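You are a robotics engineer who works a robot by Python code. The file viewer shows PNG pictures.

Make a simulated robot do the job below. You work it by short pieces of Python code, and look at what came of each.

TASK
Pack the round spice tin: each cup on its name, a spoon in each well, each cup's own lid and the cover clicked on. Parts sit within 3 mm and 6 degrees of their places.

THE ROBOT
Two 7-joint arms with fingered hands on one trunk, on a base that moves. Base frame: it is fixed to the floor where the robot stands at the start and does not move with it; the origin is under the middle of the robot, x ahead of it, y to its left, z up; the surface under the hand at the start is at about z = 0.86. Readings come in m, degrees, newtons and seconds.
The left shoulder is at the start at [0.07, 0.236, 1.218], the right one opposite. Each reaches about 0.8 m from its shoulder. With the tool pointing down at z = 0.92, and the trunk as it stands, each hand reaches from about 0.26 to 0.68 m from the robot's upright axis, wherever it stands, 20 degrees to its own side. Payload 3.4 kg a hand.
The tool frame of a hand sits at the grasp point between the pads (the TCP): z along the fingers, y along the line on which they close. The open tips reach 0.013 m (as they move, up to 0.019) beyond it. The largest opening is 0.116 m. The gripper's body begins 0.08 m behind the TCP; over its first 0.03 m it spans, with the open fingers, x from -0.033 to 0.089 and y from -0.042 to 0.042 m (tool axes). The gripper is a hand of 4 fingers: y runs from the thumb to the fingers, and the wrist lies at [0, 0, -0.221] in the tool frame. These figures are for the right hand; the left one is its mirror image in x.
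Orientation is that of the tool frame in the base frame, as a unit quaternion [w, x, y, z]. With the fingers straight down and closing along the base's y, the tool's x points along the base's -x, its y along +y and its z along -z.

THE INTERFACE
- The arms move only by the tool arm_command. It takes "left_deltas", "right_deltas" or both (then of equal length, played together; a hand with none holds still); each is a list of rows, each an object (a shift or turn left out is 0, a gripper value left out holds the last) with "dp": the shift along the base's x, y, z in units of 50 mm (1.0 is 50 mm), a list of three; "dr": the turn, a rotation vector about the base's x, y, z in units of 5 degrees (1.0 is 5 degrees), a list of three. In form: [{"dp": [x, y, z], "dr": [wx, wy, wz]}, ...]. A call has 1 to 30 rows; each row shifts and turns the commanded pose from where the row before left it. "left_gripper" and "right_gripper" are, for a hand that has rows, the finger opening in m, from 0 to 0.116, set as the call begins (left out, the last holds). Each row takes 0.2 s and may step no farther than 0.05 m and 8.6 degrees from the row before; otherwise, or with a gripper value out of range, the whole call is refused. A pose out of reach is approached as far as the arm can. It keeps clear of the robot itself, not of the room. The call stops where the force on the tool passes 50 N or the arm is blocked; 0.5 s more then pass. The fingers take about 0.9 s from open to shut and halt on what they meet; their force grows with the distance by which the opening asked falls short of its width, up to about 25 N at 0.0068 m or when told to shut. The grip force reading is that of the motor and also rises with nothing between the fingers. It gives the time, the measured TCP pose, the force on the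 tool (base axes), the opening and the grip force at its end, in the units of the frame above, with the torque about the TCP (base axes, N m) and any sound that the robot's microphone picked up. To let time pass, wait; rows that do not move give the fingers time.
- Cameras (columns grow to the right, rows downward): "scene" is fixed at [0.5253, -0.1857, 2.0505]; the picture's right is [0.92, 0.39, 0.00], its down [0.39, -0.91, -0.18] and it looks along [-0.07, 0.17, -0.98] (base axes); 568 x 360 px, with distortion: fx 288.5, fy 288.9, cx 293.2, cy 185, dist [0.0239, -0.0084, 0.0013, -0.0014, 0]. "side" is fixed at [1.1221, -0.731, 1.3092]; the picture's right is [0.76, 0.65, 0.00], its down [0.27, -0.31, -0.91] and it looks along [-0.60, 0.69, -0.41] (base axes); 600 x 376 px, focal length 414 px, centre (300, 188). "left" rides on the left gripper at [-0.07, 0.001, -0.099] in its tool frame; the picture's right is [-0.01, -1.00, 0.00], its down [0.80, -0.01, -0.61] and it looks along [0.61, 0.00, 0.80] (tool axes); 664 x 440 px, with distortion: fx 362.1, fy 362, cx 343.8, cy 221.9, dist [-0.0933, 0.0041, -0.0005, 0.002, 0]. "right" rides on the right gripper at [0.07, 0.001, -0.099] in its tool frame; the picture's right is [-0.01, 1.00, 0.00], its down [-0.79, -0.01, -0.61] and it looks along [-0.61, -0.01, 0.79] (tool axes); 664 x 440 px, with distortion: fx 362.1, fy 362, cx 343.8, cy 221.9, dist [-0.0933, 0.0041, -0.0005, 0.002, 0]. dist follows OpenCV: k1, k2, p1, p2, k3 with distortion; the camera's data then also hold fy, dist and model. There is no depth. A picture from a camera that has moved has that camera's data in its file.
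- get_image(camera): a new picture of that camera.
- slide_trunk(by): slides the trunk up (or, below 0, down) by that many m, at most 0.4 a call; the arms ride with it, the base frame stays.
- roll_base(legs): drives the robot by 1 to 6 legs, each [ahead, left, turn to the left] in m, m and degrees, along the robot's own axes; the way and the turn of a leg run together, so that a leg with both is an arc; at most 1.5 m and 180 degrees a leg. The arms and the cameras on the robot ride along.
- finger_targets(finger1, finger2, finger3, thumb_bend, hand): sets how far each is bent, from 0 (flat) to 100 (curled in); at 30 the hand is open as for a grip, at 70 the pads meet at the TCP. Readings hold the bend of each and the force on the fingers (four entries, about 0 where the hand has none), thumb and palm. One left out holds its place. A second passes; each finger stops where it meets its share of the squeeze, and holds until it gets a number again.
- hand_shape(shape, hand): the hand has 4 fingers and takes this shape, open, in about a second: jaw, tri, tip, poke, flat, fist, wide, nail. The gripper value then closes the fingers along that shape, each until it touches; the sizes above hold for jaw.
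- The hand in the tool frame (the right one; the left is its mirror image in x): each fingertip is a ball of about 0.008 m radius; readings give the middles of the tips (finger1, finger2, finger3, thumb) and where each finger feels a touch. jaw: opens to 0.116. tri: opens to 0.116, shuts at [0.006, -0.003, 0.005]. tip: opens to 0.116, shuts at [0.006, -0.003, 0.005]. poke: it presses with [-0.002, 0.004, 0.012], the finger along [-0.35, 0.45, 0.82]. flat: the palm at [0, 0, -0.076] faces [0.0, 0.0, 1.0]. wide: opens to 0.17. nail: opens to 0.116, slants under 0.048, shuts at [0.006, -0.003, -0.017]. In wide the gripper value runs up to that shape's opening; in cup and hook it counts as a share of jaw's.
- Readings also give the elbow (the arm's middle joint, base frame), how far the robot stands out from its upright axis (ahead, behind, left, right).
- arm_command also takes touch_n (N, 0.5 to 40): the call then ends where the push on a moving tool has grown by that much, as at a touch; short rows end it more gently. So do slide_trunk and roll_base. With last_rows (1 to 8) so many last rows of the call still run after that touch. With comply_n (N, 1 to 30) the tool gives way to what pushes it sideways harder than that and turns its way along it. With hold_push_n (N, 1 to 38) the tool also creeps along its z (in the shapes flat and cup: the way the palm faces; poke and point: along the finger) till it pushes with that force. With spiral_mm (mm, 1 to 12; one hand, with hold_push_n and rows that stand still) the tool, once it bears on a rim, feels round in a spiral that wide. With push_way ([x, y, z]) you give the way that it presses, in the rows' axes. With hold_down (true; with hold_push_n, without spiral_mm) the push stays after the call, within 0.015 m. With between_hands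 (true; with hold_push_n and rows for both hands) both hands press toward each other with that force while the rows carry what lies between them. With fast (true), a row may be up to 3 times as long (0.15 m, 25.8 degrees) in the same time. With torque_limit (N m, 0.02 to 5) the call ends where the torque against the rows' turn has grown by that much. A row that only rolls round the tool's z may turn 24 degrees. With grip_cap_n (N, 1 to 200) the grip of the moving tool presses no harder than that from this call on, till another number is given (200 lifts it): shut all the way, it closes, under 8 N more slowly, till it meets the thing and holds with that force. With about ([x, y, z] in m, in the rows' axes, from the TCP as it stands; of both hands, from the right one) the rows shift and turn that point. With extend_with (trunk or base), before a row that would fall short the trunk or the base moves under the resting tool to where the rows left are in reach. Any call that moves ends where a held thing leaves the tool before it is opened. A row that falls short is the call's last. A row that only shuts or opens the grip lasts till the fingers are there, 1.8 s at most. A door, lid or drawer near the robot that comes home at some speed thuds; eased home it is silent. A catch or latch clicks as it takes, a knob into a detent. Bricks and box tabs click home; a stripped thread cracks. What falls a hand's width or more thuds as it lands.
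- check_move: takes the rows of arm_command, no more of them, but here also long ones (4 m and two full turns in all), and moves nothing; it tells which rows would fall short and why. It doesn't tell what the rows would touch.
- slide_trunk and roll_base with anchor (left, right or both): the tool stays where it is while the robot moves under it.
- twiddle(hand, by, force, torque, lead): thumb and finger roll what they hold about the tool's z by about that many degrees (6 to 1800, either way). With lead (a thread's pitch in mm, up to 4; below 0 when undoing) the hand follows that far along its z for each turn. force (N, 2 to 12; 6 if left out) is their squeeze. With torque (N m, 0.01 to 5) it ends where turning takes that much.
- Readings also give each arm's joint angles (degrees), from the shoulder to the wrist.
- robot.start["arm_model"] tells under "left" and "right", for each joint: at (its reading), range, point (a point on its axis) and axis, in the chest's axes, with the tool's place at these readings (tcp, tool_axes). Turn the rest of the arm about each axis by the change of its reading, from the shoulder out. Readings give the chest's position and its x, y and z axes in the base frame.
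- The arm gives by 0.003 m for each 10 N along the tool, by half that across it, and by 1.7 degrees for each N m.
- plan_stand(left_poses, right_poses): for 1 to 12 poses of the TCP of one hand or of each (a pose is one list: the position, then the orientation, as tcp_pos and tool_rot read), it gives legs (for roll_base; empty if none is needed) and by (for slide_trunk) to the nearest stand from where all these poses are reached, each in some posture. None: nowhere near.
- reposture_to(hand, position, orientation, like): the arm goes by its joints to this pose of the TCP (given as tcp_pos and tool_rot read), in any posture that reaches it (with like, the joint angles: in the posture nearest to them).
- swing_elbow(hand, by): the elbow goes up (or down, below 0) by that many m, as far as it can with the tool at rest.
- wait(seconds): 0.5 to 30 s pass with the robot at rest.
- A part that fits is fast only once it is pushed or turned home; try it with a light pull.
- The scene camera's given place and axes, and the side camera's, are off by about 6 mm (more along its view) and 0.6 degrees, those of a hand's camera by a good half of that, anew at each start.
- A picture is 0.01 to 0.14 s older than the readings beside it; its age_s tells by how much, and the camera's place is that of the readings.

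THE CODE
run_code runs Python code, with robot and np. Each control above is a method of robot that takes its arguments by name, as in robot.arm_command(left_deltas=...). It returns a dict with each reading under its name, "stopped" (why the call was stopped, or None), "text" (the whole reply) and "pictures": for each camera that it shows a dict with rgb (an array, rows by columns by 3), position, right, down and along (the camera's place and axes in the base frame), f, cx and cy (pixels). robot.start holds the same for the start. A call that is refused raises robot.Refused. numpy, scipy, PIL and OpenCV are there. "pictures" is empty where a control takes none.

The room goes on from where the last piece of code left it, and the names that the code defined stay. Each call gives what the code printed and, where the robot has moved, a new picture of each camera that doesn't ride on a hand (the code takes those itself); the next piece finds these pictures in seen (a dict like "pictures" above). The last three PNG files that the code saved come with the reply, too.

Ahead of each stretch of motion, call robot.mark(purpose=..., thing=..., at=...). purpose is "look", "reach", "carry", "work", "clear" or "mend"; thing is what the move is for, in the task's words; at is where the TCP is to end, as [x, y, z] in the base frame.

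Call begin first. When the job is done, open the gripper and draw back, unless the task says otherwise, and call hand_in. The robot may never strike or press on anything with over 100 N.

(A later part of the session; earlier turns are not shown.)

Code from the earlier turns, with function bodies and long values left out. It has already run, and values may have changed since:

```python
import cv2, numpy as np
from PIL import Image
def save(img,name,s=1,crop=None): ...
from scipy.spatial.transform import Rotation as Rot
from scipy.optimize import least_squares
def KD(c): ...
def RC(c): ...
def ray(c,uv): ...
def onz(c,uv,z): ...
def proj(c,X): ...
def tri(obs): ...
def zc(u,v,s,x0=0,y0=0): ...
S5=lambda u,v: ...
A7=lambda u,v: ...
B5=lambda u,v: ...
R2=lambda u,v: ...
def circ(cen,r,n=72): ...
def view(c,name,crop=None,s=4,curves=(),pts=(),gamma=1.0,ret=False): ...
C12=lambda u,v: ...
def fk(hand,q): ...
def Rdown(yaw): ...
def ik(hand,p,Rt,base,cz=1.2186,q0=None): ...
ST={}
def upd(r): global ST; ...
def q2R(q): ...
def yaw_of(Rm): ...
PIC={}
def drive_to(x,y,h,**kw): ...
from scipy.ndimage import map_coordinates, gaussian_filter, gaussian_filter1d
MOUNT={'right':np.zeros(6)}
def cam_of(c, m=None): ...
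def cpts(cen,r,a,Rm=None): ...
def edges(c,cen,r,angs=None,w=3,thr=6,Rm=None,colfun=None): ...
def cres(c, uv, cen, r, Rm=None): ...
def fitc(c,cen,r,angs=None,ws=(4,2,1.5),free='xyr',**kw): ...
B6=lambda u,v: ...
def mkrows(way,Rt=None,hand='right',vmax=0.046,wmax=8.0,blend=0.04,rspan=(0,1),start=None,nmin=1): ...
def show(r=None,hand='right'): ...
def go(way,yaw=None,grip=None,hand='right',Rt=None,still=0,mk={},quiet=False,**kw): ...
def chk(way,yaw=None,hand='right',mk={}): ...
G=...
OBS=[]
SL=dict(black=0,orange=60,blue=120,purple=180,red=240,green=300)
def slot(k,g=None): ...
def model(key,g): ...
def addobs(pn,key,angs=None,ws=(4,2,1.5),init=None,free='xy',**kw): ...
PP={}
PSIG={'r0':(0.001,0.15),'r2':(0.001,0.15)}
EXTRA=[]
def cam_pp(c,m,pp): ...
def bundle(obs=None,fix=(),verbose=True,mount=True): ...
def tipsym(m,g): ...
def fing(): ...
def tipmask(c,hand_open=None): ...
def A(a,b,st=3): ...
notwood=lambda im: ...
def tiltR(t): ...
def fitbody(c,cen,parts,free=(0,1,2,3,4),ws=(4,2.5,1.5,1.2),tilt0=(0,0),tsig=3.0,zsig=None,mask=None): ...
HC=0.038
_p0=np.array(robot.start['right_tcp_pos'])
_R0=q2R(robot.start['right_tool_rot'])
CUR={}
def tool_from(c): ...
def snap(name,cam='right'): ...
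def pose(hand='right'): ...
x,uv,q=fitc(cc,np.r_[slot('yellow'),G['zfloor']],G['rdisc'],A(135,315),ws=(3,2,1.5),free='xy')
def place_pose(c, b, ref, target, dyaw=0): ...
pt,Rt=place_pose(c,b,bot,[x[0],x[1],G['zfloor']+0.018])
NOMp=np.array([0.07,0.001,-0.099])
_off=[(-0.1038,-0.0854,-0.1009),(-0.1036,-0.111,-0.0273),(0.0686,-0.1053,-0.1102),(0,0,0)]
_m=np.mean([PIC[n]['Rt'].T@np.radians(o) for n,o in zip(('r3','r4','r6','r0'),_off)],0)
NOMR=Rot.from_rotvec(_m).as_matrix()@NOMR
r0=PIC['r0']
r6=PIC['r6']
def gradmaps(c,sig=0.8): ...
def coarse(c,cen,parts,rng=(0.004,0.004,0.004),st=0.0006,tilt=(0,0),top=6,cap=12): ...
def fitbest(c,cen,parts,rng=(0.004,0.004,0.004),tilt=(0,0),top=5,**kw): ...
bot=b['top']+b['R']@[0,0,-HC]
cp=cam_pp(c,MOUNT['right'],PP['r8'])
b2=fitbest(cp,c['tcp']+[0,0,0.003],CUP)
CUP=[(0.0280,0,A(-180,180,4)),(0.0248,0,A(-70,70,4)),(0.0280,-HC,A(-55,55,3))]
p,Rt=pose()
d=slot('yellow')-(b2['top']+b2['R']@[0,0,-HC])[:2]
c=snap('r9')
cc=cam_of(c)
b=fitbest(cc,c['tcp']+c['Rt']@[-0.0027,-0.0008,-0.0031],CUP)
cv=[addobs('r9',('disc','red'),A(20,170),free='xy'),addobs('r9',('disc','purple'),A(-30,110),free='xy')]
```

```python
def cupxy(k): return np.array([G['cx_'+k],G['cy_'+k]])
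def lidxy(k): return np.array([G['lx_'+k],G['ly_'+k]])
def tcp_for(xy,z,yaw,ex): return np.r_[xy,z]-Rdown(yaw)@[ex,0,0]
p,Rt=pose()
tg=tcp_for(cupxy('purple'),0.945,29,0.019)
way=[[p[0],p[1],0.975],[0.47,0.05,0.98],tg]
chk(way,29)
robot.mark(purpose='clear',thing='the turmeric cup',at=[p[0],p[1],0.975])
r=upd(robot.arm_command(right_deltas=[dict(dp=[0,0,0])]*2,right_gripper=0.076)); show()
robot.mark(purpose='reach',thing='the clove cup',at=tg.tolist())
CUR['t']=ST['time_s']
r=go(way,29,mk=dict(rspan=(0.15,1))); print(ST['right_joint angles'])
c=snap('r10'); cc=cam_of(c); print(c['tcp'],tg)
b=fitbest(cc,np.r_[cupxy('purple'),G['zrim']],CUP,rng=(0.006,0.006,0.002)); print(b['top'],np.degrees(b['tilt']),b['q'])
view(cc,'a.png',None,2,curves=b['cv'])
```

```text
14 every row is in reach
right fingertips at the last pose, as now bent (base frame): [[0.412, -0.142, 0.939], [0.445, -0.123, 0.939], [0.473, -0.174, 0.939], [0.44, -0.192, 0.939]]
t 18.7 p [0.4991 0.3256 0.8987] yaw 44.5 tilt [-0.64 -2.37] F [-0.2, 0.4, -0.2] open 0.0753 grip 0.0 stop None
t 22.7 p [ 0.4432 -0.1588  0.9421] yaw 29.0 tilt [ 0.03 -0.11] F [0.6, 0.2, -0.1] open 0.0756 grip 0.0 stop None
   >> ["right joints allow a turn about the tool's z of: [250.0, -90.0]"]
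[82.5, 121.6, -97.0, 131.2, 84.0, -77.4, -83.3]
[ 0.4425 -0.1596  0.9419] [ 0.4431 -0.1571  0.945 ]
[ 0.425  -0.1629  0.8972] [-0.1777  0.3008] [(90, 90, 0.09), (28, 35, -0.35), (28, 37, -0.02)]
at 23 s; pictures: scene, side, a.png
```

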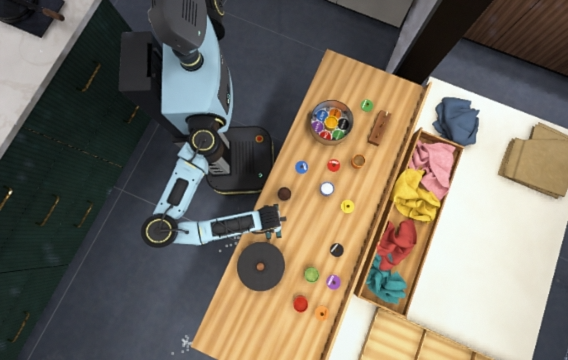

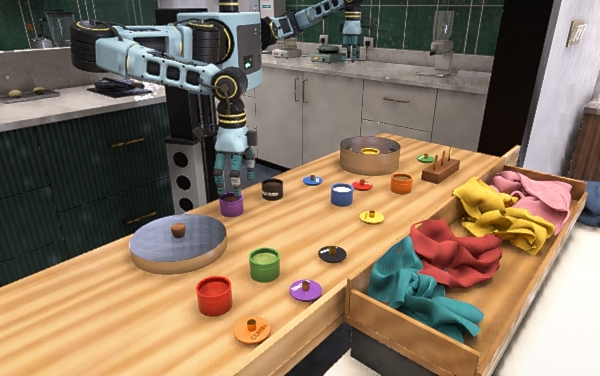

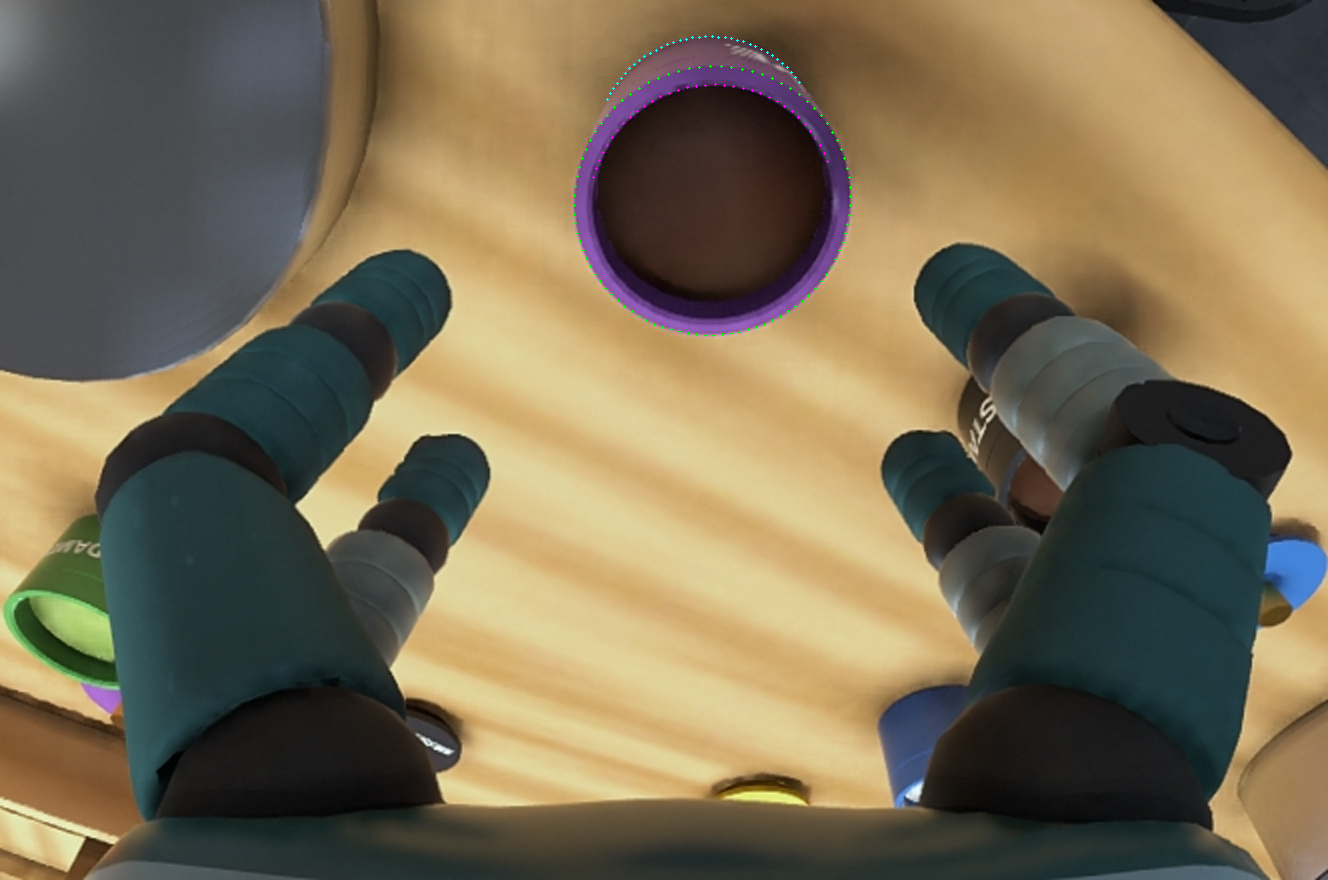

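```python
def toolcam(c,m=None):
    cc=cam_of(c,m); d=dict(cc); Rt=c['Rt']; d['position']=Rt.T@(cc['position']-c['tcp'])
    for k in('right','down','along'): d[k]=Rt.T@cc[k]
    return d
def inner_edge(c,tip,side):
    # extreme tangent plane (through camera, containing tool x) on the inner side of a tip
    tc=toolcam(c,np.zeros(6)); u=proj(tc,tip); im=c['rgb'].astype(float); g=im[...,0]
    pts=[]
    for v in range(int(u[1])-16,int(u[1])+14):
        xs=np.arange(u[0],u[0]-side*38,-side*0.1); pr=map_coordinates(g,[np.full_like(xs,v),xs],order=1)
        d=gaussian_filter1d(pr,6,order=1); j=np.argmax(d)
        if d[j]>2: pts.append((xs[j],v))
    return np.array(pts)
res=[]
for pn,op in (('r0',0.1162),('r2',0.1162),('r3',0.0763),('r4',0.0763),('r10',0.0756)):
    c=PIC[pn]; tc=toolcam(c)
    for x in (0.019,-0.019):
        o=[]
        for s in (1,-1):
            e=inner_edge(c,[x,s*(op/2+0.008),0.005],s); d=ray(tc,e)
            # y at the plane z=0.005 of the tangent plane that is farthest inward
            t=(0.005-tc['position'][2])/d[:,2]; X=tc['position']+d*t[:,None]; j=np.argmin(s*X[:,1])
            k=np.abs(np.arange(len(X))-j)<=7; pf=np.polyfit(X[k,0],X[k,1],2); xm=-pf[1]/2/pf[0]
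            o.append((xm*1e3,np.polyval(pf,xm)*1e3))
        print(pn,x,np.round(o,2).tolist(),'width',round(o[0][1]-o[1][1],2),'mid',round((o[0][1]+o[1][1])/2,2),op)
for pn in('r5','r6','r8','r9'):
    c=PIC[pn]; bb=fitbest(cam_of(c),c['tcp']+c['Rt']@[-0.002,-0.001,-0.003],CUP); print(pn,(c['Rt'].T@(bb['top']+bb['R']@[0,0,-0.007]-c['tcp'])*1e3).round(2),bb['frac'])
```

```text
r0 0.019 [[19.56, 54.68], [20.28, -55.85]] width 110.52 mid -0.59 0.1162
r0 -0.019 [[-15.34, 55.22], [-14.72, -55.7]] width 110.93 mid -0.24 0.1162
r2 0.019 [[20.53, 55.28], [16.07, -56.01]] width 111.29 mid -0.37 0.1162
r2 -0.019 [[-15.29, 55.26], [-14.9, -51.96]] width 107.22 mid 1.65 0.1162
r3 0.019 [[19.22, 36.69], [19.29, -36.78]] width 73.47 mid -0.05 0.0763
r3 -0.019 [[-16.55, 36.63], [-23.37, -36.1]] width 72.73 mid 0.27 0.0763
r4 0.019 [[19.27, 36.69], [19.39, -36.77]] width 73.45 mid -0.04 0.0763
r4 -0.019 [[-16.44, 36.64], [-16.08, -37.19]] width 73.83 mid -0.27 0.0763
r10 0.019 [[19.05, 36.37], [19.37, -36.9]] width 73.27 mid -0.26 0.0756
r10 -0.019 [[-16.46, 36.53], [-16.23, -36.84]] width 73.37 mid -0.16 0.0756
r5 [-2.69 -0.68  3.38] 0.9320987654320988
r6 [-2.74 -0.65  3.66] 0.9259259259259259
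r8 [-2.68 -0.6   3.61] 0.9074074074074074
r9 [-2.56 -0.72  2.89] 0.8580246913580247
at 23 s; pictures: none, as the robot has not moved
```

```python
EXTRA[:]=[lambda m,g:(m[:3]-np.array([0.0009,0.0001,-0.0015]))/np.array([0.0002,0.0002,0.0001])]
c=PIC['r10']; OBS.append(('r10',('cup','purple'),b['E'][0])); PSIG.update({'r9':(0.0004,0.15),'r10':(0.002,0.3),'r3':(0.0015,0.3)})
bundle(verbose=1)
cc=cam_of(c); b=fitbest(cc,b['top']+[-0.002,-0.001,0.001],CUP); print(b['top'],np.degrees(b['tilt']),b['q'])
tg=tcp_for(b['top'][:2],b['top'][2]-0.0005,29,0.019); print(tg)
robot.mark(purpose='reach',thing='the clove cup',at=tg.tolist())
r=go([tg+[0,0,0.02],tg],29,mk=dict(vmax=0.018))
c=snap('r11'); cc=cam_of(c); b=fitbest(cc,b['top'],CUP); print(c['tcp'],b['top'],b['q'],'in tool',c['Rt'].T@(b['top']-c['tcp']))
view(cc,'a.png',None,1.5,curves=b['cv'])
```

```text
cost 144.9 mount mm [ 0.88  0.11 -1.5 ] +- [0.2 0.2 0.1] deg [-0.24 -0.03 -0.  ] +- [0.11 0.12 0.17]
cx_black 0.4360(0.8); cx_blue 0.5903(0.8); cx_orange 0.6649(0.9); cx_purple 0.4225(1.1); cx_yellow 0.5944(1.0); cy_black -0.0381(0.8); cy_blue 0.0511(0.8); cy_orange 0.2111(0.9); cy_purple -0.1656(1.1); cy_yellow -0.0924(1.0); lx_black 0.7181(1.5); lx_blue 0.4570(0.6); lx_green 0.6170(1.0); lx_red 0.5799(0.6); lx_yellow 0.6975(1.0); ly_black -0.1618(1.4); ly_blue 0.0998(0.6); ly_green 0.4725(0.9); ly_red 0.1607(0.7); ly_yellow 0.0195(1.0); pitch 0.0574(0.2); rcup 0.0279(0.1); rdisc 0.0270(0.1); rlid 0.0278(0.1); rtin 0.0899(0.3); ta 0.5109(2.8); tx 0.4999(0.5); ty 0.3225(0.5); zfloor 0.8660(0.5); zlid 0.8686(0.7); zrim 0.9006(0.7); ztin 0.9267(0.4)
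[ 0.4226 -0.1639  0.8983] [-0.2141  0.2405] [(90, 90, 0.08), (27, 35, -0.36), (28, 37, -0.01)]
[ 0.4392 -0.1547  0.8978]
t 23.8 p [ 0.4381 -0.1531  0.8973] yaw 29.0 tilt [ 0.14 -0.08] F [-0.1, 0.1, 0.3] open 0.0756 grip 0.0 stop None
   >> ["right joints allow a turn about the tool's z of: [250.0, -90.0]"]
[ 0.4386 -0.1528  0.8974] [ 0.423  -0.1633  0.8978] [(90, 90, 0.04), (24, 35, -0.37), (32, 37, -0.02)] in tool [ 0.0187 -0.0016 -0.0004]
at 24 s; pictures: scene, side, a.png
```

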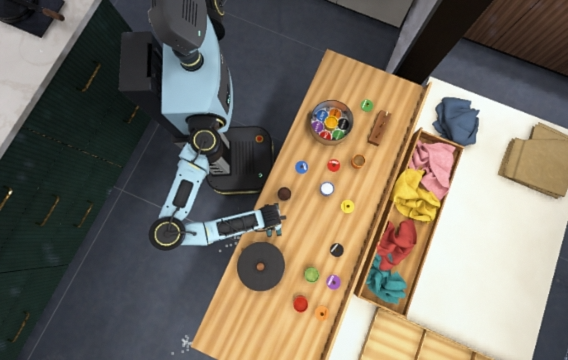

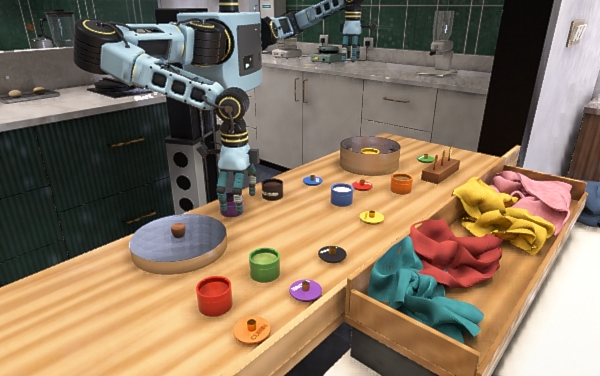

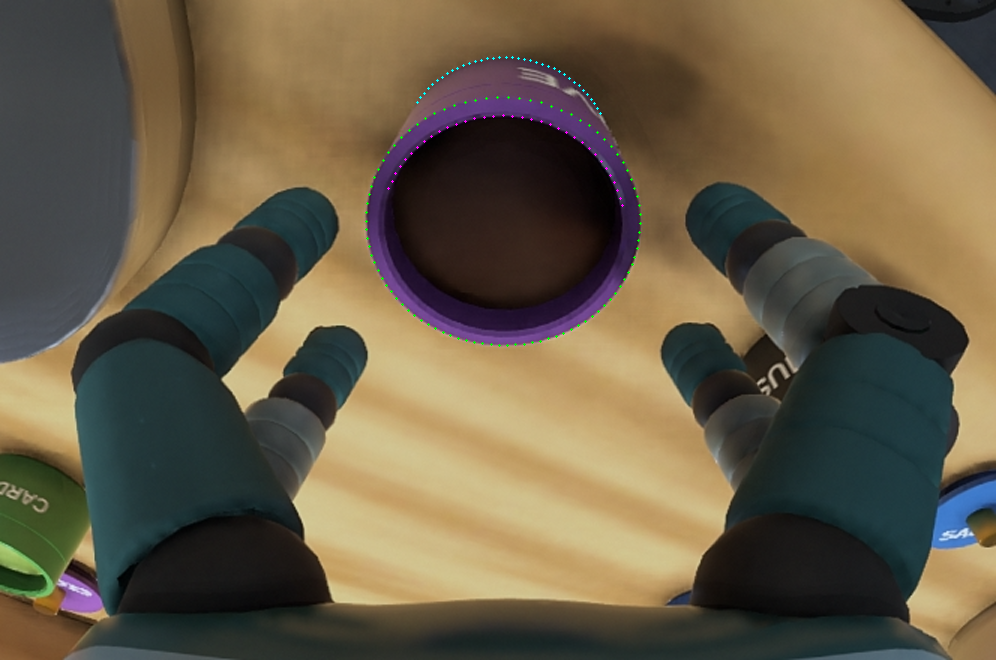

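```python
d=c['Rt']@[0,-0.0012,0]
r=upd(robot.arm_command(right_deltas=[dict(dp=(d/0.05).tolist()),dict(dp=[0,0,0]),dict(dp=[0,0,0])],right_gripper=0.047,grip_cap_n=10)); show(r); fing()
c=snap('r12'); cc=cam_of(c); b=fitbest(cc,b['top'],CUP); print(c['tcp'],b['top'],np.degrees(b['tilt']),b['q'],'in tool',c['Rt'].T@(b['top']-c['tcp']))
view(cc,'a.png',None,2,curves=b['cv'])
```

```text
t 24.9 p [ 0.4406 -0.154   0.8972] yaw 29.0 tilt [ 0.14 -0.08] F [0.3, 0.4, -0.5] open 0.0441 grip 4.5 stop None
   >> ["right joints allow a turn about the tool's z of: [250.0, -90.0]"]
tips [[0.0185, 0.0333, 0.0038], [-0.0193, 0.018, 0.0021], [-0.0194, -0.0196, 0.0014], [0.0189, -0.0319, 0.0043]] bend [52.0, 64.0, 63.0, 53.0] ff [8.4, 0.1, 0.0, 0.1, 8.6, 0.0] [('right_touch', [[0.0184, 0.0283, 0.0052], None, None, [0.0193, -0.027, 0.0042]])]
[ 0.4408 -0.1541  0.8984] [ 0.4233 -0.1632  0.8987] [-0.3674  0.012 ] [(85, 90, 0.05), (25, 35, -0.42), (29, 37, -0.01)] in tool [ 0.0197  0.0006 -0.0003]
at 25 s; pictures: scene, side, a.png
```

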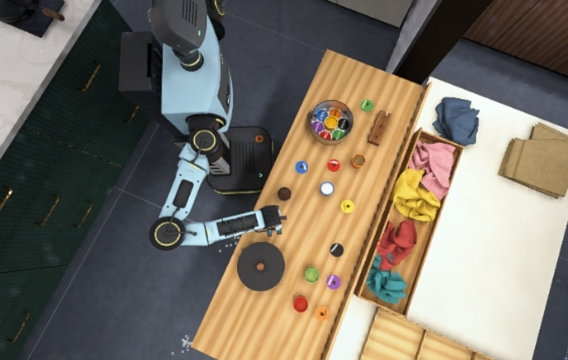

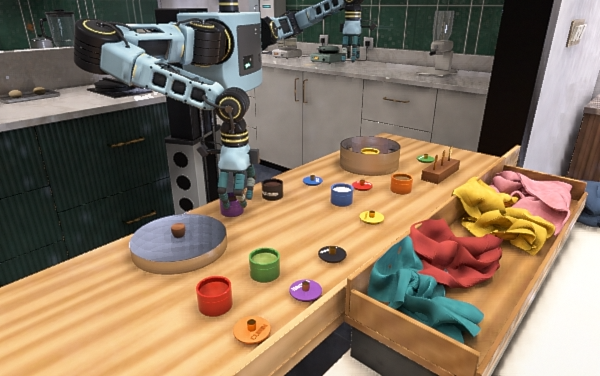

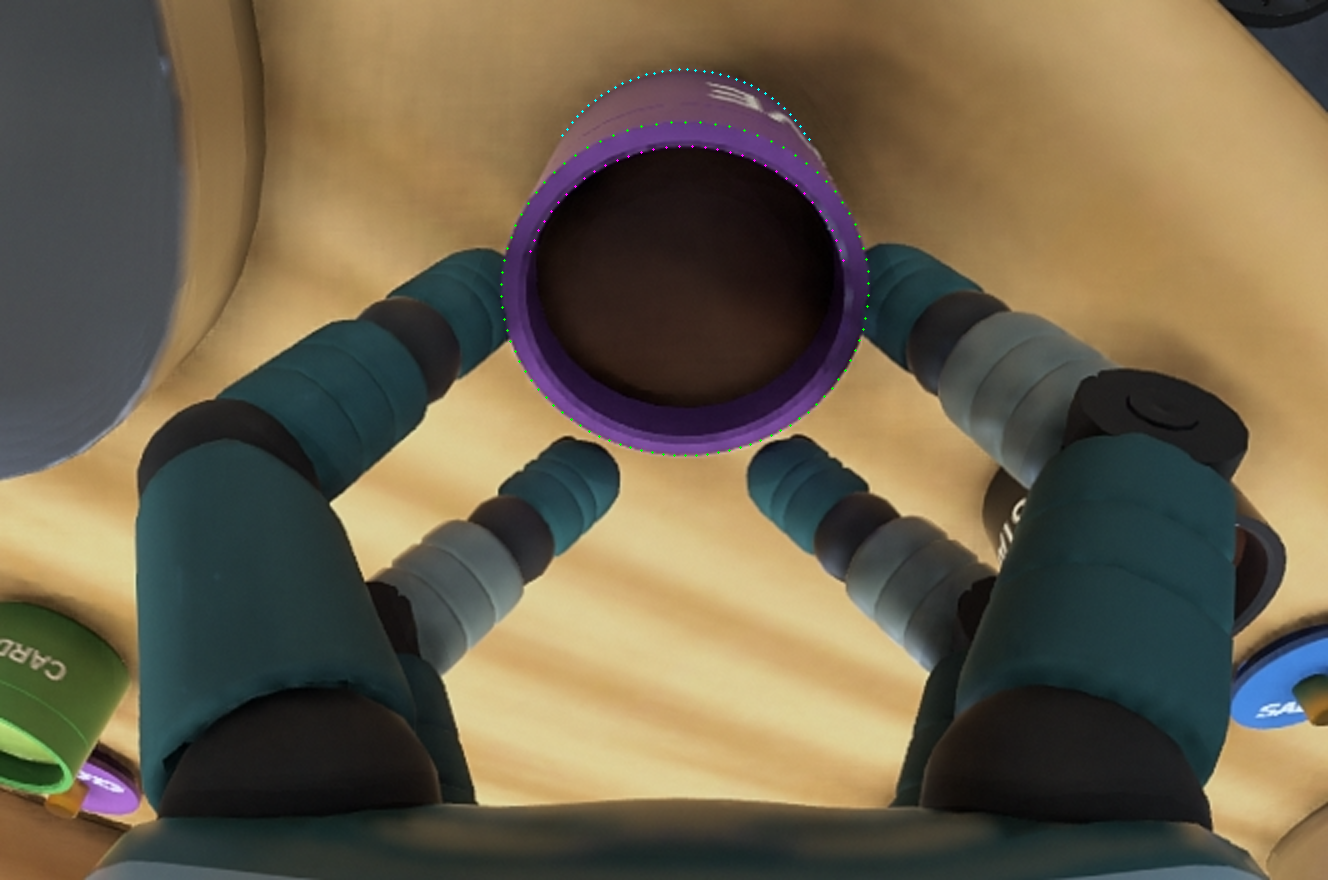

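```python
def inhand(c,b): return c['Rt'].T@(b['top']-c['tcp']),c['Rt'].T@b['R']
HELD=inhand(c,b)
p,_=pose(); tg=tcp_for(slot('purple'),0.972,29,0.0197)
robot.mark(purpose='carry',thing='the clove cup',at=[tg[0],tg[1],0.917])
r=go([[p[0],p[1],0.975],[0.46,0.15,0.985],tg],29); fing()
def fitheld(c,parts=None,rng=(0.003,0.003,0.003),**kw):
    Rm=c['Rt']@HELD[1]; z=Rm[:,2]; tilt=(-z[1],z[0])
    return fitbest(cam_of(c),c['tcp']+c['Rt']@HELD[0],CUP if parts is None else parts,rng=rng,tilt=tilt,**kw)
c=snap('r13'); cc=cam_of(c); b=fitheld(c); print(c['tcp'],b['top'],np.degrees(b['tilt']),b['q'],'in tool',c['Rt'].T@(b['top']-c['tcp']))
view(cc,'a.png',None,2,curves=b['cv']+[circ(*model(('disc',k),G)) for k in SL]+[circ(*model(('tin',''),G))])
```

```text
t 29.2 p [0.465  0.3037 0.9744] yaw 29.1 tilt [-0.09  0.33] F [0.7, 0.3, -0.8] open 0.0474 grip 1.7 stop None
   >> ["right joints allow a turn about the tool's z of: [200.0, -140.0]"]
tips [[0.0191, 0.0358, 0.0046], [-0.0193, 0.0291, 0.0041], [-0.0186, -0.0284, 0.0038], [0.0192, -0.0318, 0.005]] bend [51.0, 56.0, 56.0, 54.0] ff [2.7, 0.0, 0.1, 0.1, 2.7, 0.0] [('right_touch', [[0.0174, 0.029, 0.0046], None, None, [0.0191, -0.0264, 0.0055]])]
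[0.4643 0.3038 0.9748] [0.4467 0.2955 0.974 ] [0.5167 0.6606] [(81, 90, 0.09), (26, 35, -0.45), (34, 37, -0.01)] in tool [0.0194 0.0013 0.0008]
at 29 s; pictures: scene, side, a.png
```

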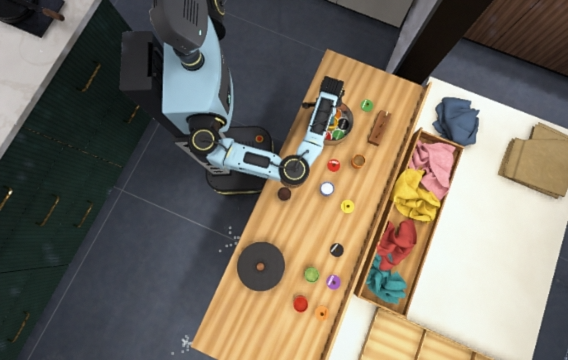

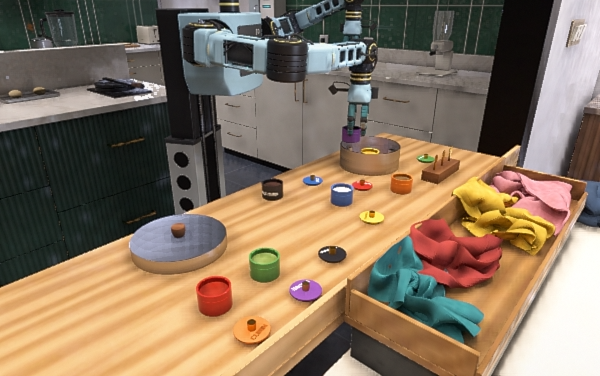

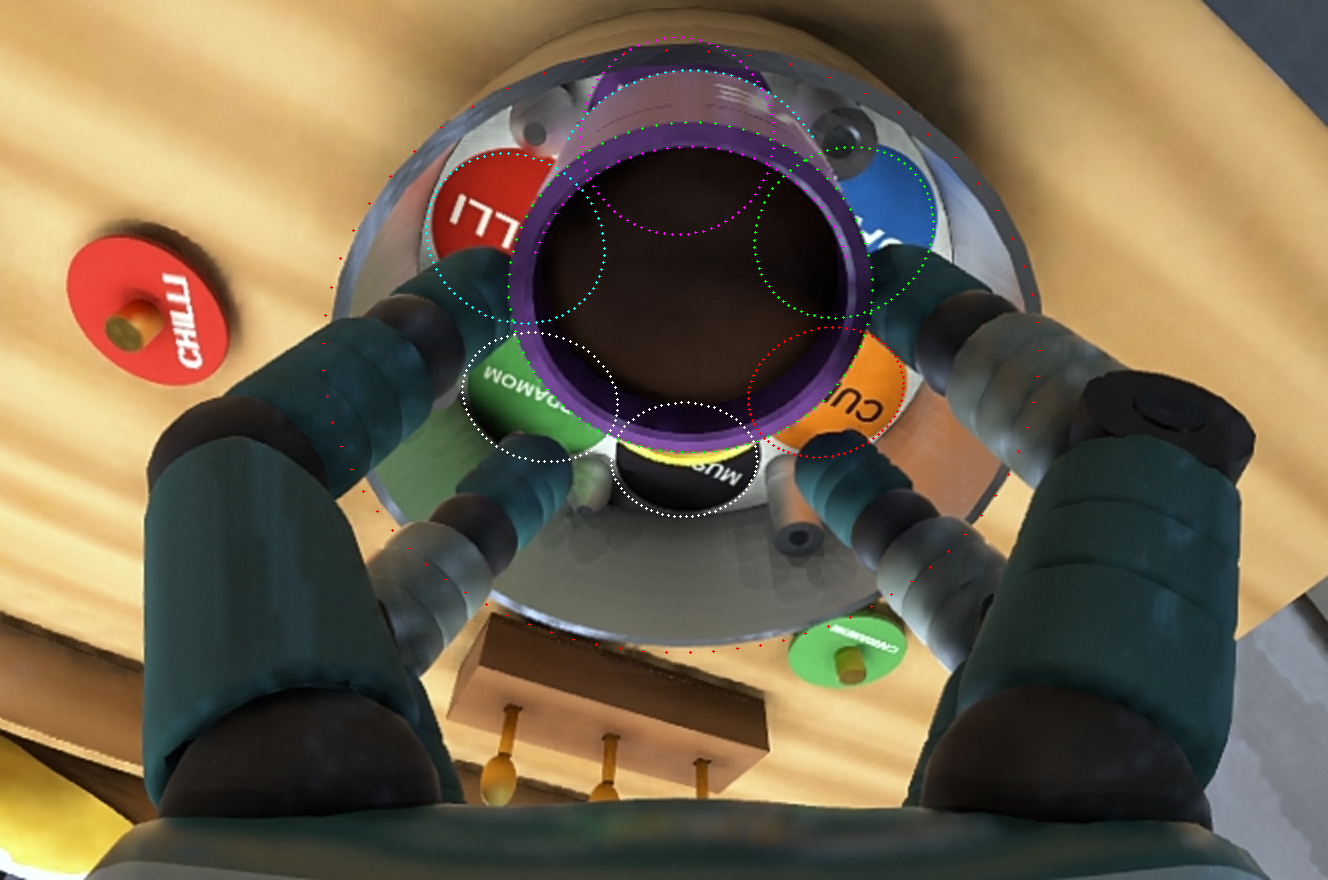

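```python
SEATED={'yellow':None}
G.update(sx_yellow=G['tx'],sy_yellow=G['ty']+0.0005,zseat=G['zfloor']+HC,rwell=0.075,zwell=G['zfloor']+0.032)
def wellxy(i,g=None):
    g=G if g is None else g; a=g['ta']+np.radians(30+120*i); return np.array([g['tx']+g['rwell']*np.cos(a),g['ty']+g['rwell']*np.sin(a)])
def segdist(P0,X,a,b):
    t=np.linspace(0,0.98,40)[None,:,None]; Q=P0+(X[:,None]-P0)*t; ab=b-a
    s=np.clip(((Q-a)@ab)/(ab@ab),0,1); return np.linalg.norm(Q-a-s[...,None]*ab,axis=2).min(1)
def hitcyl(P0,X,xy,r,z0,z1):
    o=np.zeros(len(X),bool)
    for z in np.linspace(z0,z1,12):
        t=(z-P0[2])/(X[:,2]-P0[2]); Q=P0+(X-P0)*t[:,None]
        o|=(t<0.999)&(t>0)&(np.linalg.norm(Q[:,:2]-xy,axis=1)<r)
    return o
def visible(c,cc,X,held=(),skip=None,intin=True):
    P0=np.array(cc['position']); ok=np.ones(len(X),bool)
    for t in c['tips']:
        s=np.sign(t[1]); k=np.array([t[0],s*(0.35*abs(t[1])+0.036),-0.040]); bs=np.array([t[0],s*0.028,-0.085])
        W=[c['tcp']+c['Rt']@v for v in(np.array(t),k,bs)]
        ok&=(segdist(P0,X,W[0],W[1])>0.0115)&(segdist(P0,X,W[1],W[2])>0.014)
    u=proj(cc,X).reshape(-1,2); ok&=(u[:,1]<395)
    for xy,r,z0,z1 in held: ok&=~hitcyl(P0,X,xy,r+0.001,z0,z1)
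    if intin:
        t=(G['ztin']-P0[2])/(X[:,2]-P0[2]); Q=P0+(X-P0)*t[:,None]
        ok&=(np.linalg.norm(Q[:,:2]-[G['tx'],G['ty']],axis=1)<G['rtin']-0.0045)|(X[:,2]>G['ztin']-0.001)
        for k in SEATED:
            if k!=skip: ok&=~hitcyl(P0,X,np.array([G['sx_'+k],G['sy_'+k]]),0.029,G['zfloor']+0.0005,G['zseat']+(0.003 if SEATED[k]=='lid' else -0.0002))
        for i in range(3): ok&=~hitcyl(P0,X,wellxy(i),0.0098,G['zfloor']+0.0005,G['zwell'])
    return ok
DCOL=dict(yellow=lambda im:-im[...,2],red=lambda im:-im[...,1],green=lambda im:-im[...,0],blue=lambda im:-im[...,0],orange=lambda im:-im[...,2],purple=lambda im:-im[...,1],black=lambda im:-im[...,1])
def align(pn,held=(),keep=True,extra=(),verbose=True,sig=(0.002,0.15)):
    c=PIC[pn]; pp=np.zeros(6)
    keys=[('tin','')]+[('disc',k) for k in list(SL)+['yellow'] if k not in SEATED]+[('seated',k) for k in SEATED if SEATED[k]!='lid']+list(extra)
    for w in (6,3,2,1.5):
        cc=cam_pp(c,MOUNT['right'],pp); E=[]
        for key in keys:
            cen,r=model(key,G); a=A(0,360,1.5 if key[0]=='tin' else 3)
            ok=visible(c,cc,cpts(cen,r,a),held,skip=key[1] if key[0] in('seated','slid') else None,intin=key[0] in('disc','seated','slid'))
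            if ok.sum()<6: continue
            cf=notwood if key[0]=='tin' else DCOL[key[1]] if key[0]=='disc' else None
            if key[0] in('seated','slid') and w>2.5: continue
            e=edges(cc,cen,r,a[ok],w,thr=4,colfun=cf)
            if len(e)>4: E.append((key,e))
        def f(y,split=False):
            c2=cam_pp(c,MOUNT['right'],y); o=[cres(c2,e,*model(k,G)) for k,e in E]
            if split: return o
            return np.concatenate(o+[y[:3]/sig[0]*1.0,np.degrees(y[3:])/sig[1]*1.0])
        def loss(z):
            # robust on the edge points only
            r=np.vstack([np.log1p(z),1/(1+z),-1/(1+z)**2]); r[0,-6:]=z[-6:]; r[1,-6:]=1; r[2,-6:]=0; return r
        s=least_squares(f,pp,loss=loss,f_scale=max(0.35,w/5),x_scale=1e-3); pp=s.x
    o=f(pp,True)
    if verbose: print(pn,'align mm',(pp[:3]*1e3).round(2),'deg',np.degrees(pp[3:]).round(2),[(k[1] or 'tin',int((np.abs(r)<0.7).sum()),len(r),round(float(np.median(r)),2)) for (k,e),r in zip(E,o)])
    if keep:
        OBS[:]=[x for x in OBS if x[0]!=pn]
        for (k,e),r in zip(E,o):
            if (np.abs(r)<0.7).sum()>=10: OBS.append((pn,k,e[np.abs(r)<0.7]))
        PP[pn]=pp; PSIG[pn]=(0.0007,0.15)
    return cam_pp(c,MOUNT['right'],pp),E
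def heldcyl(b,r=0.028,h=HC): return [(b['top'][:2],r,b['top'][2]-h,b['top'][2])]
def refit(cc,b,parts=None):
    return fitbest(cc,b['top'],CUP if parts is None else parts,rng=(0.003,0.003,0.003),tilt=b['tilt'])
ca,E=align('r13',heldcyl(b)); b=refit(ca,b); bot=b['top']+b['R']@[0,0,-HC]
print('top',b['top'],'bot',bot,np.degrees(b['tilt']),b['frac'],'slot',slot('purple'))
img=view(ca,None,None,2,curves=b['cv'],ret=True)
for k,e in E:
    for u in e: cv2.circle(img,(int(u[0]*2+.5),int(u[1]*2+.5)),1,(255,0,0),-1)
Image.fromarray(img).save('a.png')
```

```text
r13 align mm [ 1.4  -1.16  1.2 ] deg [ 0.12 -0.07 -0.01] [('tin', 135, 136, 0.02), ('black', 72, 72, -0.08), ('orange', 21, 21, 0.01), ('blue', 23, 23, -0.09), ('red', 36, 38, 0.03), ('green', 5, 11, 0.8), ('yellow', 3, 6, -0.03)]
top [0.4482 0.2945 0.9753] bot [0.4478 0.295  0.9373] [0.6321 0.5821] 0.8703703703703703 slot [0.4499 0.2945]
at 29 s; pictures: a.png
```

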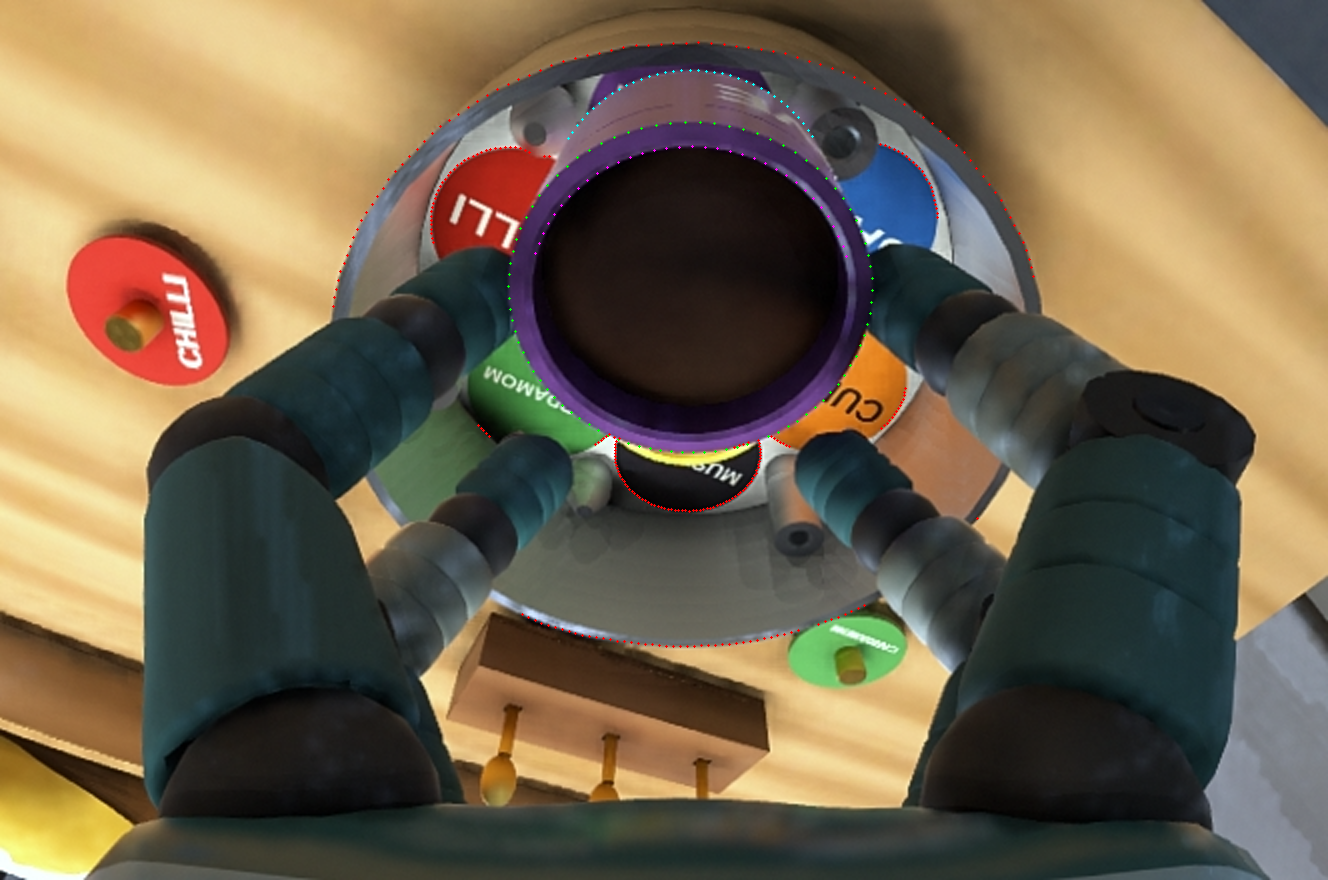

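```python
def lower(b,target_xy,zbot,h=HC,touch=3,vmax=0.005,level=0.8,lead=0.002,**kw):
    p,Rt=pose(); bot=b['top']+b['R']@[0,0,-h]
    tl=np.degrees(np.linalg.norm(b['tilt'])); Rc=b['R'].T if tl>level else np.eye(3)
    tg=np.r_[target_xy,zbot]+Rc@(p-bot)
    mid=np.r_[tg[:2],p[2]-min(lead,max(p[2]-tg[2],0)/2)]
    L=np.linalg.norm(tg-mid)+np.linalg.norm(mid-p)
    print('shift',((tg-p)*1e3).round(1),'tilt',round(tl,2))
    return go([mid,tg],Rt=Rc@Rt,mk=dict(vmax=vmax,blend=0.002,rspan=(0,min(1,max(0.3,0.008/L)))),**({} if touch is None else dict(touch_n=touch)),**kw)
def look_held(pn,slotname,parts=None,h=HC,r=0.028,name='a.png',extra=()):
    global HELD
    c=snap(pn); b=fitheld(c,parts); HELD=inhand(c,b)
    ca,E=align(pn,heldcyl(b,r,h),extra=extra); b=refit(ca,b,parts); bot=b['top']+b['R']@[0,0,-h]
    s=slot(slotname) if isinstance(slotname,str) else np.array(slotname)
    print('top',b['top'],'bot',bot,'tilt',np.degrees(b['tilt']).round(2),'frac %.2f'%b['frac'],'err mm',((bot[:2]-s)*1e3).round(2),'above floor %.1f'%((bot[2]-G['zfloor'])*1e3),'in tool',(HELD[0]*1e3).round(1))
    img=view(ca,None,None,2,curves=b['cv'],ret=True)
    for k,e in E:
        for u in e: cv2.circle(img,(int(u[0]*2+.5),int(u[1]*2+.5)),1,(255,0,0),-1)
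    Image.fromarray(img).save(name)
    return b,ca
def inward(k,d): 
    v=slot('yellow')-slot(k); return slot(k)+v/np.linalg.norm(v)*d
r=lower(b,inward('purple',0.0007),G['zseat']+0.005,level=1.0,lead=0.004)
b,ca=look_held('r14','purple'); fing()
```

```text
shift [  2.7  -0.2 -28.4] tilt 0.86
t 31.3 p [0.4695 0.3051 0.9431] yaw 29.1 tilt [-0.17  0.19] F [0.1, 0.8, -1.3] open 0.0477 grip 4.0 stop None
   >> ["right joints allow a turn about the tool's z of: [200.0, -140.0]"]
r14 align mm [ 0.78 -0.87  0.77] deg [ 0.12 -0.08  0.04] [('tin', 132, 132, 0.08), ('black', 65, 65, -0.09), ('orange', 14, 14, 0.1), ('blue', 22, 22, -0.08), ('red', 35, 35, 0.09), ('green', 4, 5, 0.07), ('yellow', 6, 20, -0.66)]
top [0.4516 0.295  0.9451] bot [0.4513 0.2952 0.9071] tilt [0.35 0.49] frac 0.88 err mm [1.39 0.77] above floor 41.2 in tool [19.4  1.2  0.8]
tips [[0.0191, 0.0358, 0.0046], [-0.0193, 0.0291, 0.0041], [-0.0186, -0.0284, 0.0038], [0.0192, -0.0318, 0.005]] bend [51.0, 56.0, 55.0, 53.0] ff [2.5, 0.0, 0.1, 0.1, 2.5, 0.0] [('right_touch', [[0.0185, 0.0284, 0.0051], None, None, [0.0189, -0.026, 0.0045]])]
at 31 s; pictures: scene, side, a.png
```

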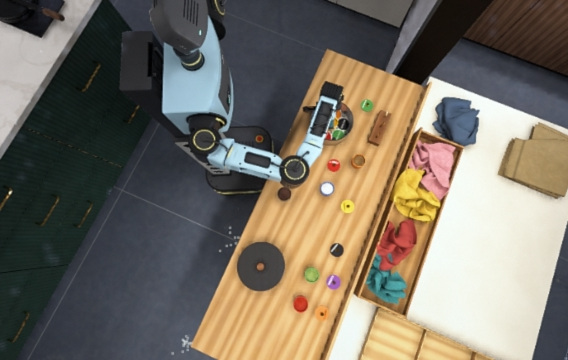

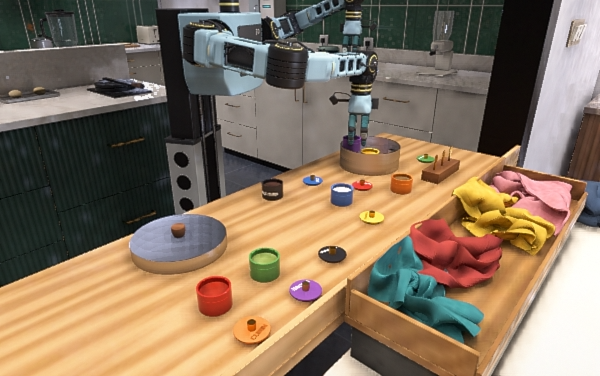

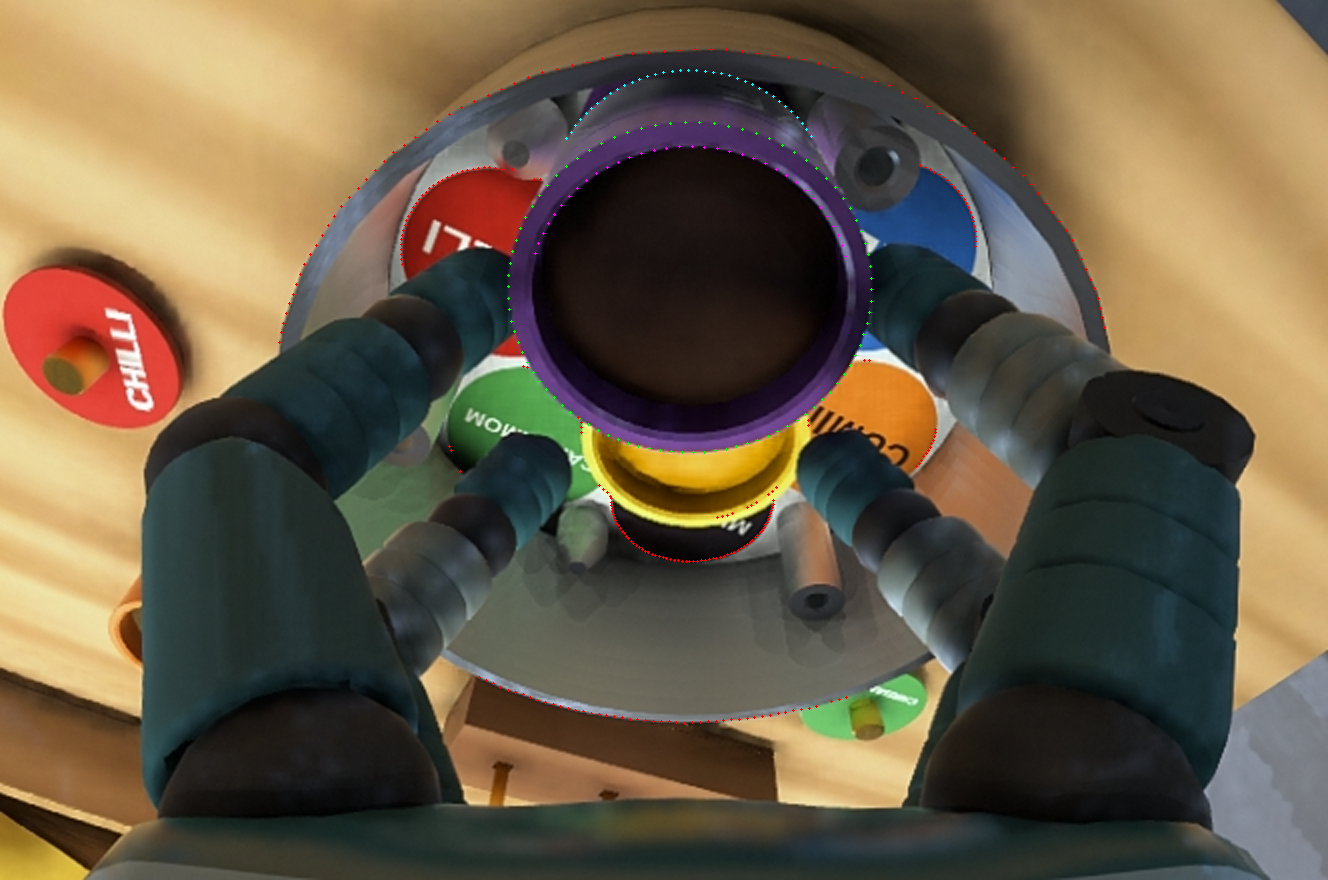

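```python
c=PIC['r14']
cen,r_=model(('seated','yellow'),G); a=A(0,360,3); ok=visible(c,ca,cpts(cen,r_,a),heldcyl(b),skip='yellow')
yel=lambda im:im[...,0]+im[...,1]-2*im[...,2]
x,uv,q=fitc(ca,cen,0.028,A(-50,110),ws=(5,3,1.5),free='xyz',colfun=yel); print(x,q,cen)
x2,uv,q=fitc(ca,cen,0.028,A(-50,110),ws=(5,3,1.5),free='xy',colfun=yel); print(x2,q)
view(ca,'a.png',(240,190,450,330),6,curves=[circ(cen,r_),circ(x[:3],x[3])]+[circ(np.r_[wellxy(i),G['zwell']],0.0087) for i in range(3)])
for nm,pn,uvs in (('r6','r6',[(388,176),(935,20)]),('r8','r8',[(304,262),(1060,53),(780,618)]),('r9','r9',[(228,312),(1079,82),(766,683)]),('r14','r14',[(875,166),(817,601)])): pass
def CP(pn): return cam_pp(PIC[pn],MOUNT['right'],PP[pn])
print('well -60',tri([(CP('r6'),R2(388,176)),(CP('r8'),R2(304,262)),(CP('r9'),R2(228,312))]))
print('well 180',tri([(CP('r6'),R2(935,20)),(CP('r8'),R2(1060,53)),(CP('r9'),R2(1079,82)),(CP('r14'),R2(875,166))]))
print('well 60',tri([(CP('r8'),R2(780,618)),(CP('r9'),R2(766,683)),(CP('r14'),R2(817,601))]))
print([wellxy(i) for i in range(3)],G['zwell'])
```

```text
[0.5011 0.3242 0.9045 0.028 ] (48, 0.18) [0.4999 0.323  0.904 ]
[0.5015 0.3244 0.904  0.028 ] (48, 0.18)
well -60 (array([0.536 , 0.2576, 0.9025]), [array([-0.2, -0.3]), array([0.1, 0.2]), array([0.2, 0.2])])
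well 180 (array([0.4253, 0.3235, 0.9022]), [array([ 0.2, -1.8]), array([-0.6,  1.1]), array([-0.7, -0. ]), array([1. , 0.8])])
well 60 (array([0.5389, 0.3876, 0.9009]), [array([ 0.2, -0.2]), array([-0.4,  0.3]), array([ 0.1, -0.1])])
[array([0.5383, 0.387 ]), array([0.4249, 0.3235]), array([0.5366, 0.2571])] 0.8979757674794274
at 31 s; pictures: a.png
```

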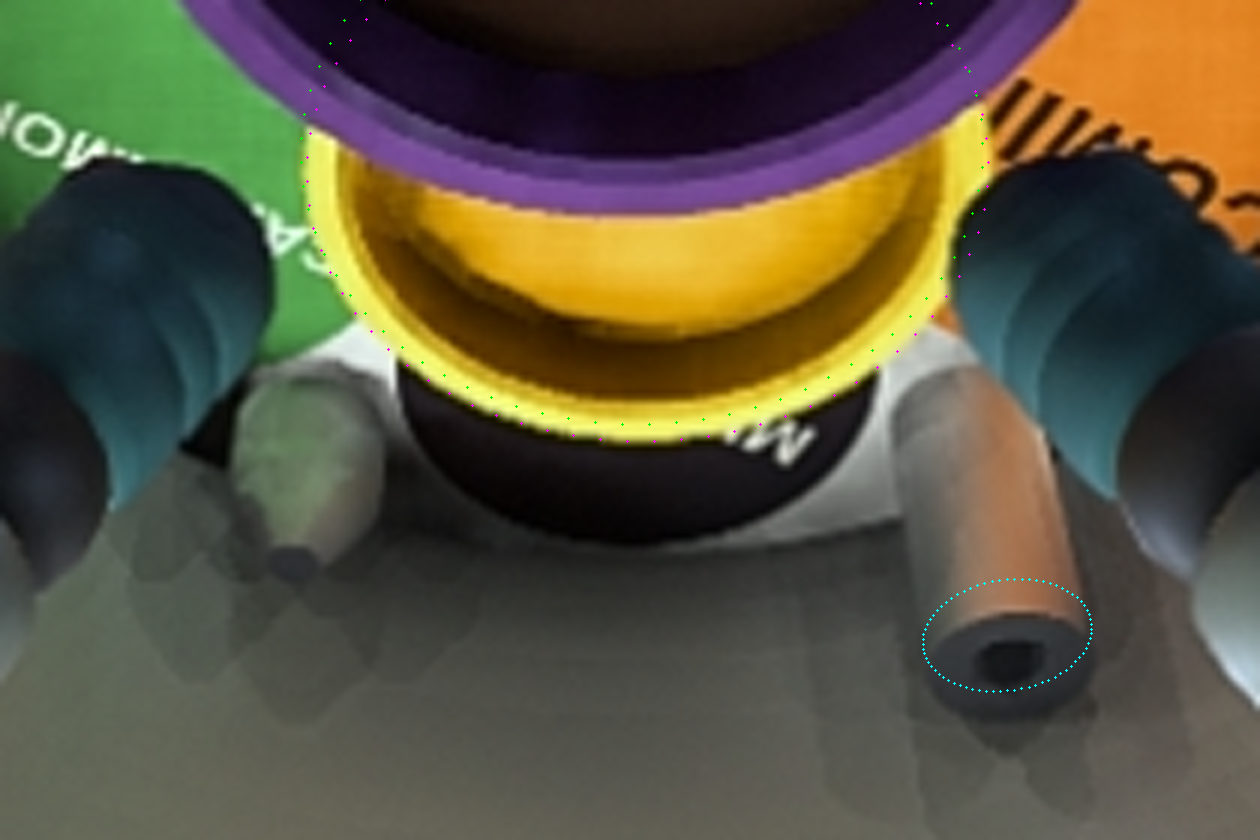

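```python
G.update(sx_yellow=0.5008,sy_yellow=0.3240,zseat=0.905,zwell=0.902)
r=lower(b,inward('purple',-0.0003),G['zfloor']+0.012,level=1.0,lead=0.001)
b,ca=look_held('r15','purple'); fing()
```

```text
shift [ -1.7  -0.9 -29.2] tilt 0.6
t 33.5 p [0.4667 0.3029 0.9151] yaw 29.1 tilt [-0.17  0.19] F [-0.3, 0.6, -0.7] open 0.0474 grip 1.8 stop None
   >> ["right joints allow a turn about the tool's z of: [200.0, -140.0]"]
r15 align mm [ 0.57  0.37 -0.42] deg [ 0.09 -0.04  0.05] [('tin', 71, 71, -0.07), ('black', 40, 40, 0.01), ('orange', 30, 30, 0.09), ('blue', 29, 29, -0.08), ('red', 40, 41, 0.08), ('green', 30, 30, -0.09), ('yellow', 54, 63, 0.1)]
top [0.4502 0.2936 0.9167] bot [0.4494 0.294  0.8787] tilt [0.59 1.13] frac 0.64 err mm [-0.45 -0.44] above floor 12.7 in tool [19.5  1.3  0.5]
tips [[0.0191, 0.0358, 0.0046], [-0.0193, 0.0291, 0.0041], [-0.0186, -0.0284, 0.0038], [0.0192, -0.0318, 0.005]] bend [51.0, 55.0, 55.0, 54.0] ff [2.7, 0.0, 0.1, 0.1, 2.4, 0.0] [('right_touch', [[0.0185, 0.0301, 0.0063], None, None, [0.0188, -0.0258, 0.0048]])]
at 34 s; pictures: scene, side, a.png
```

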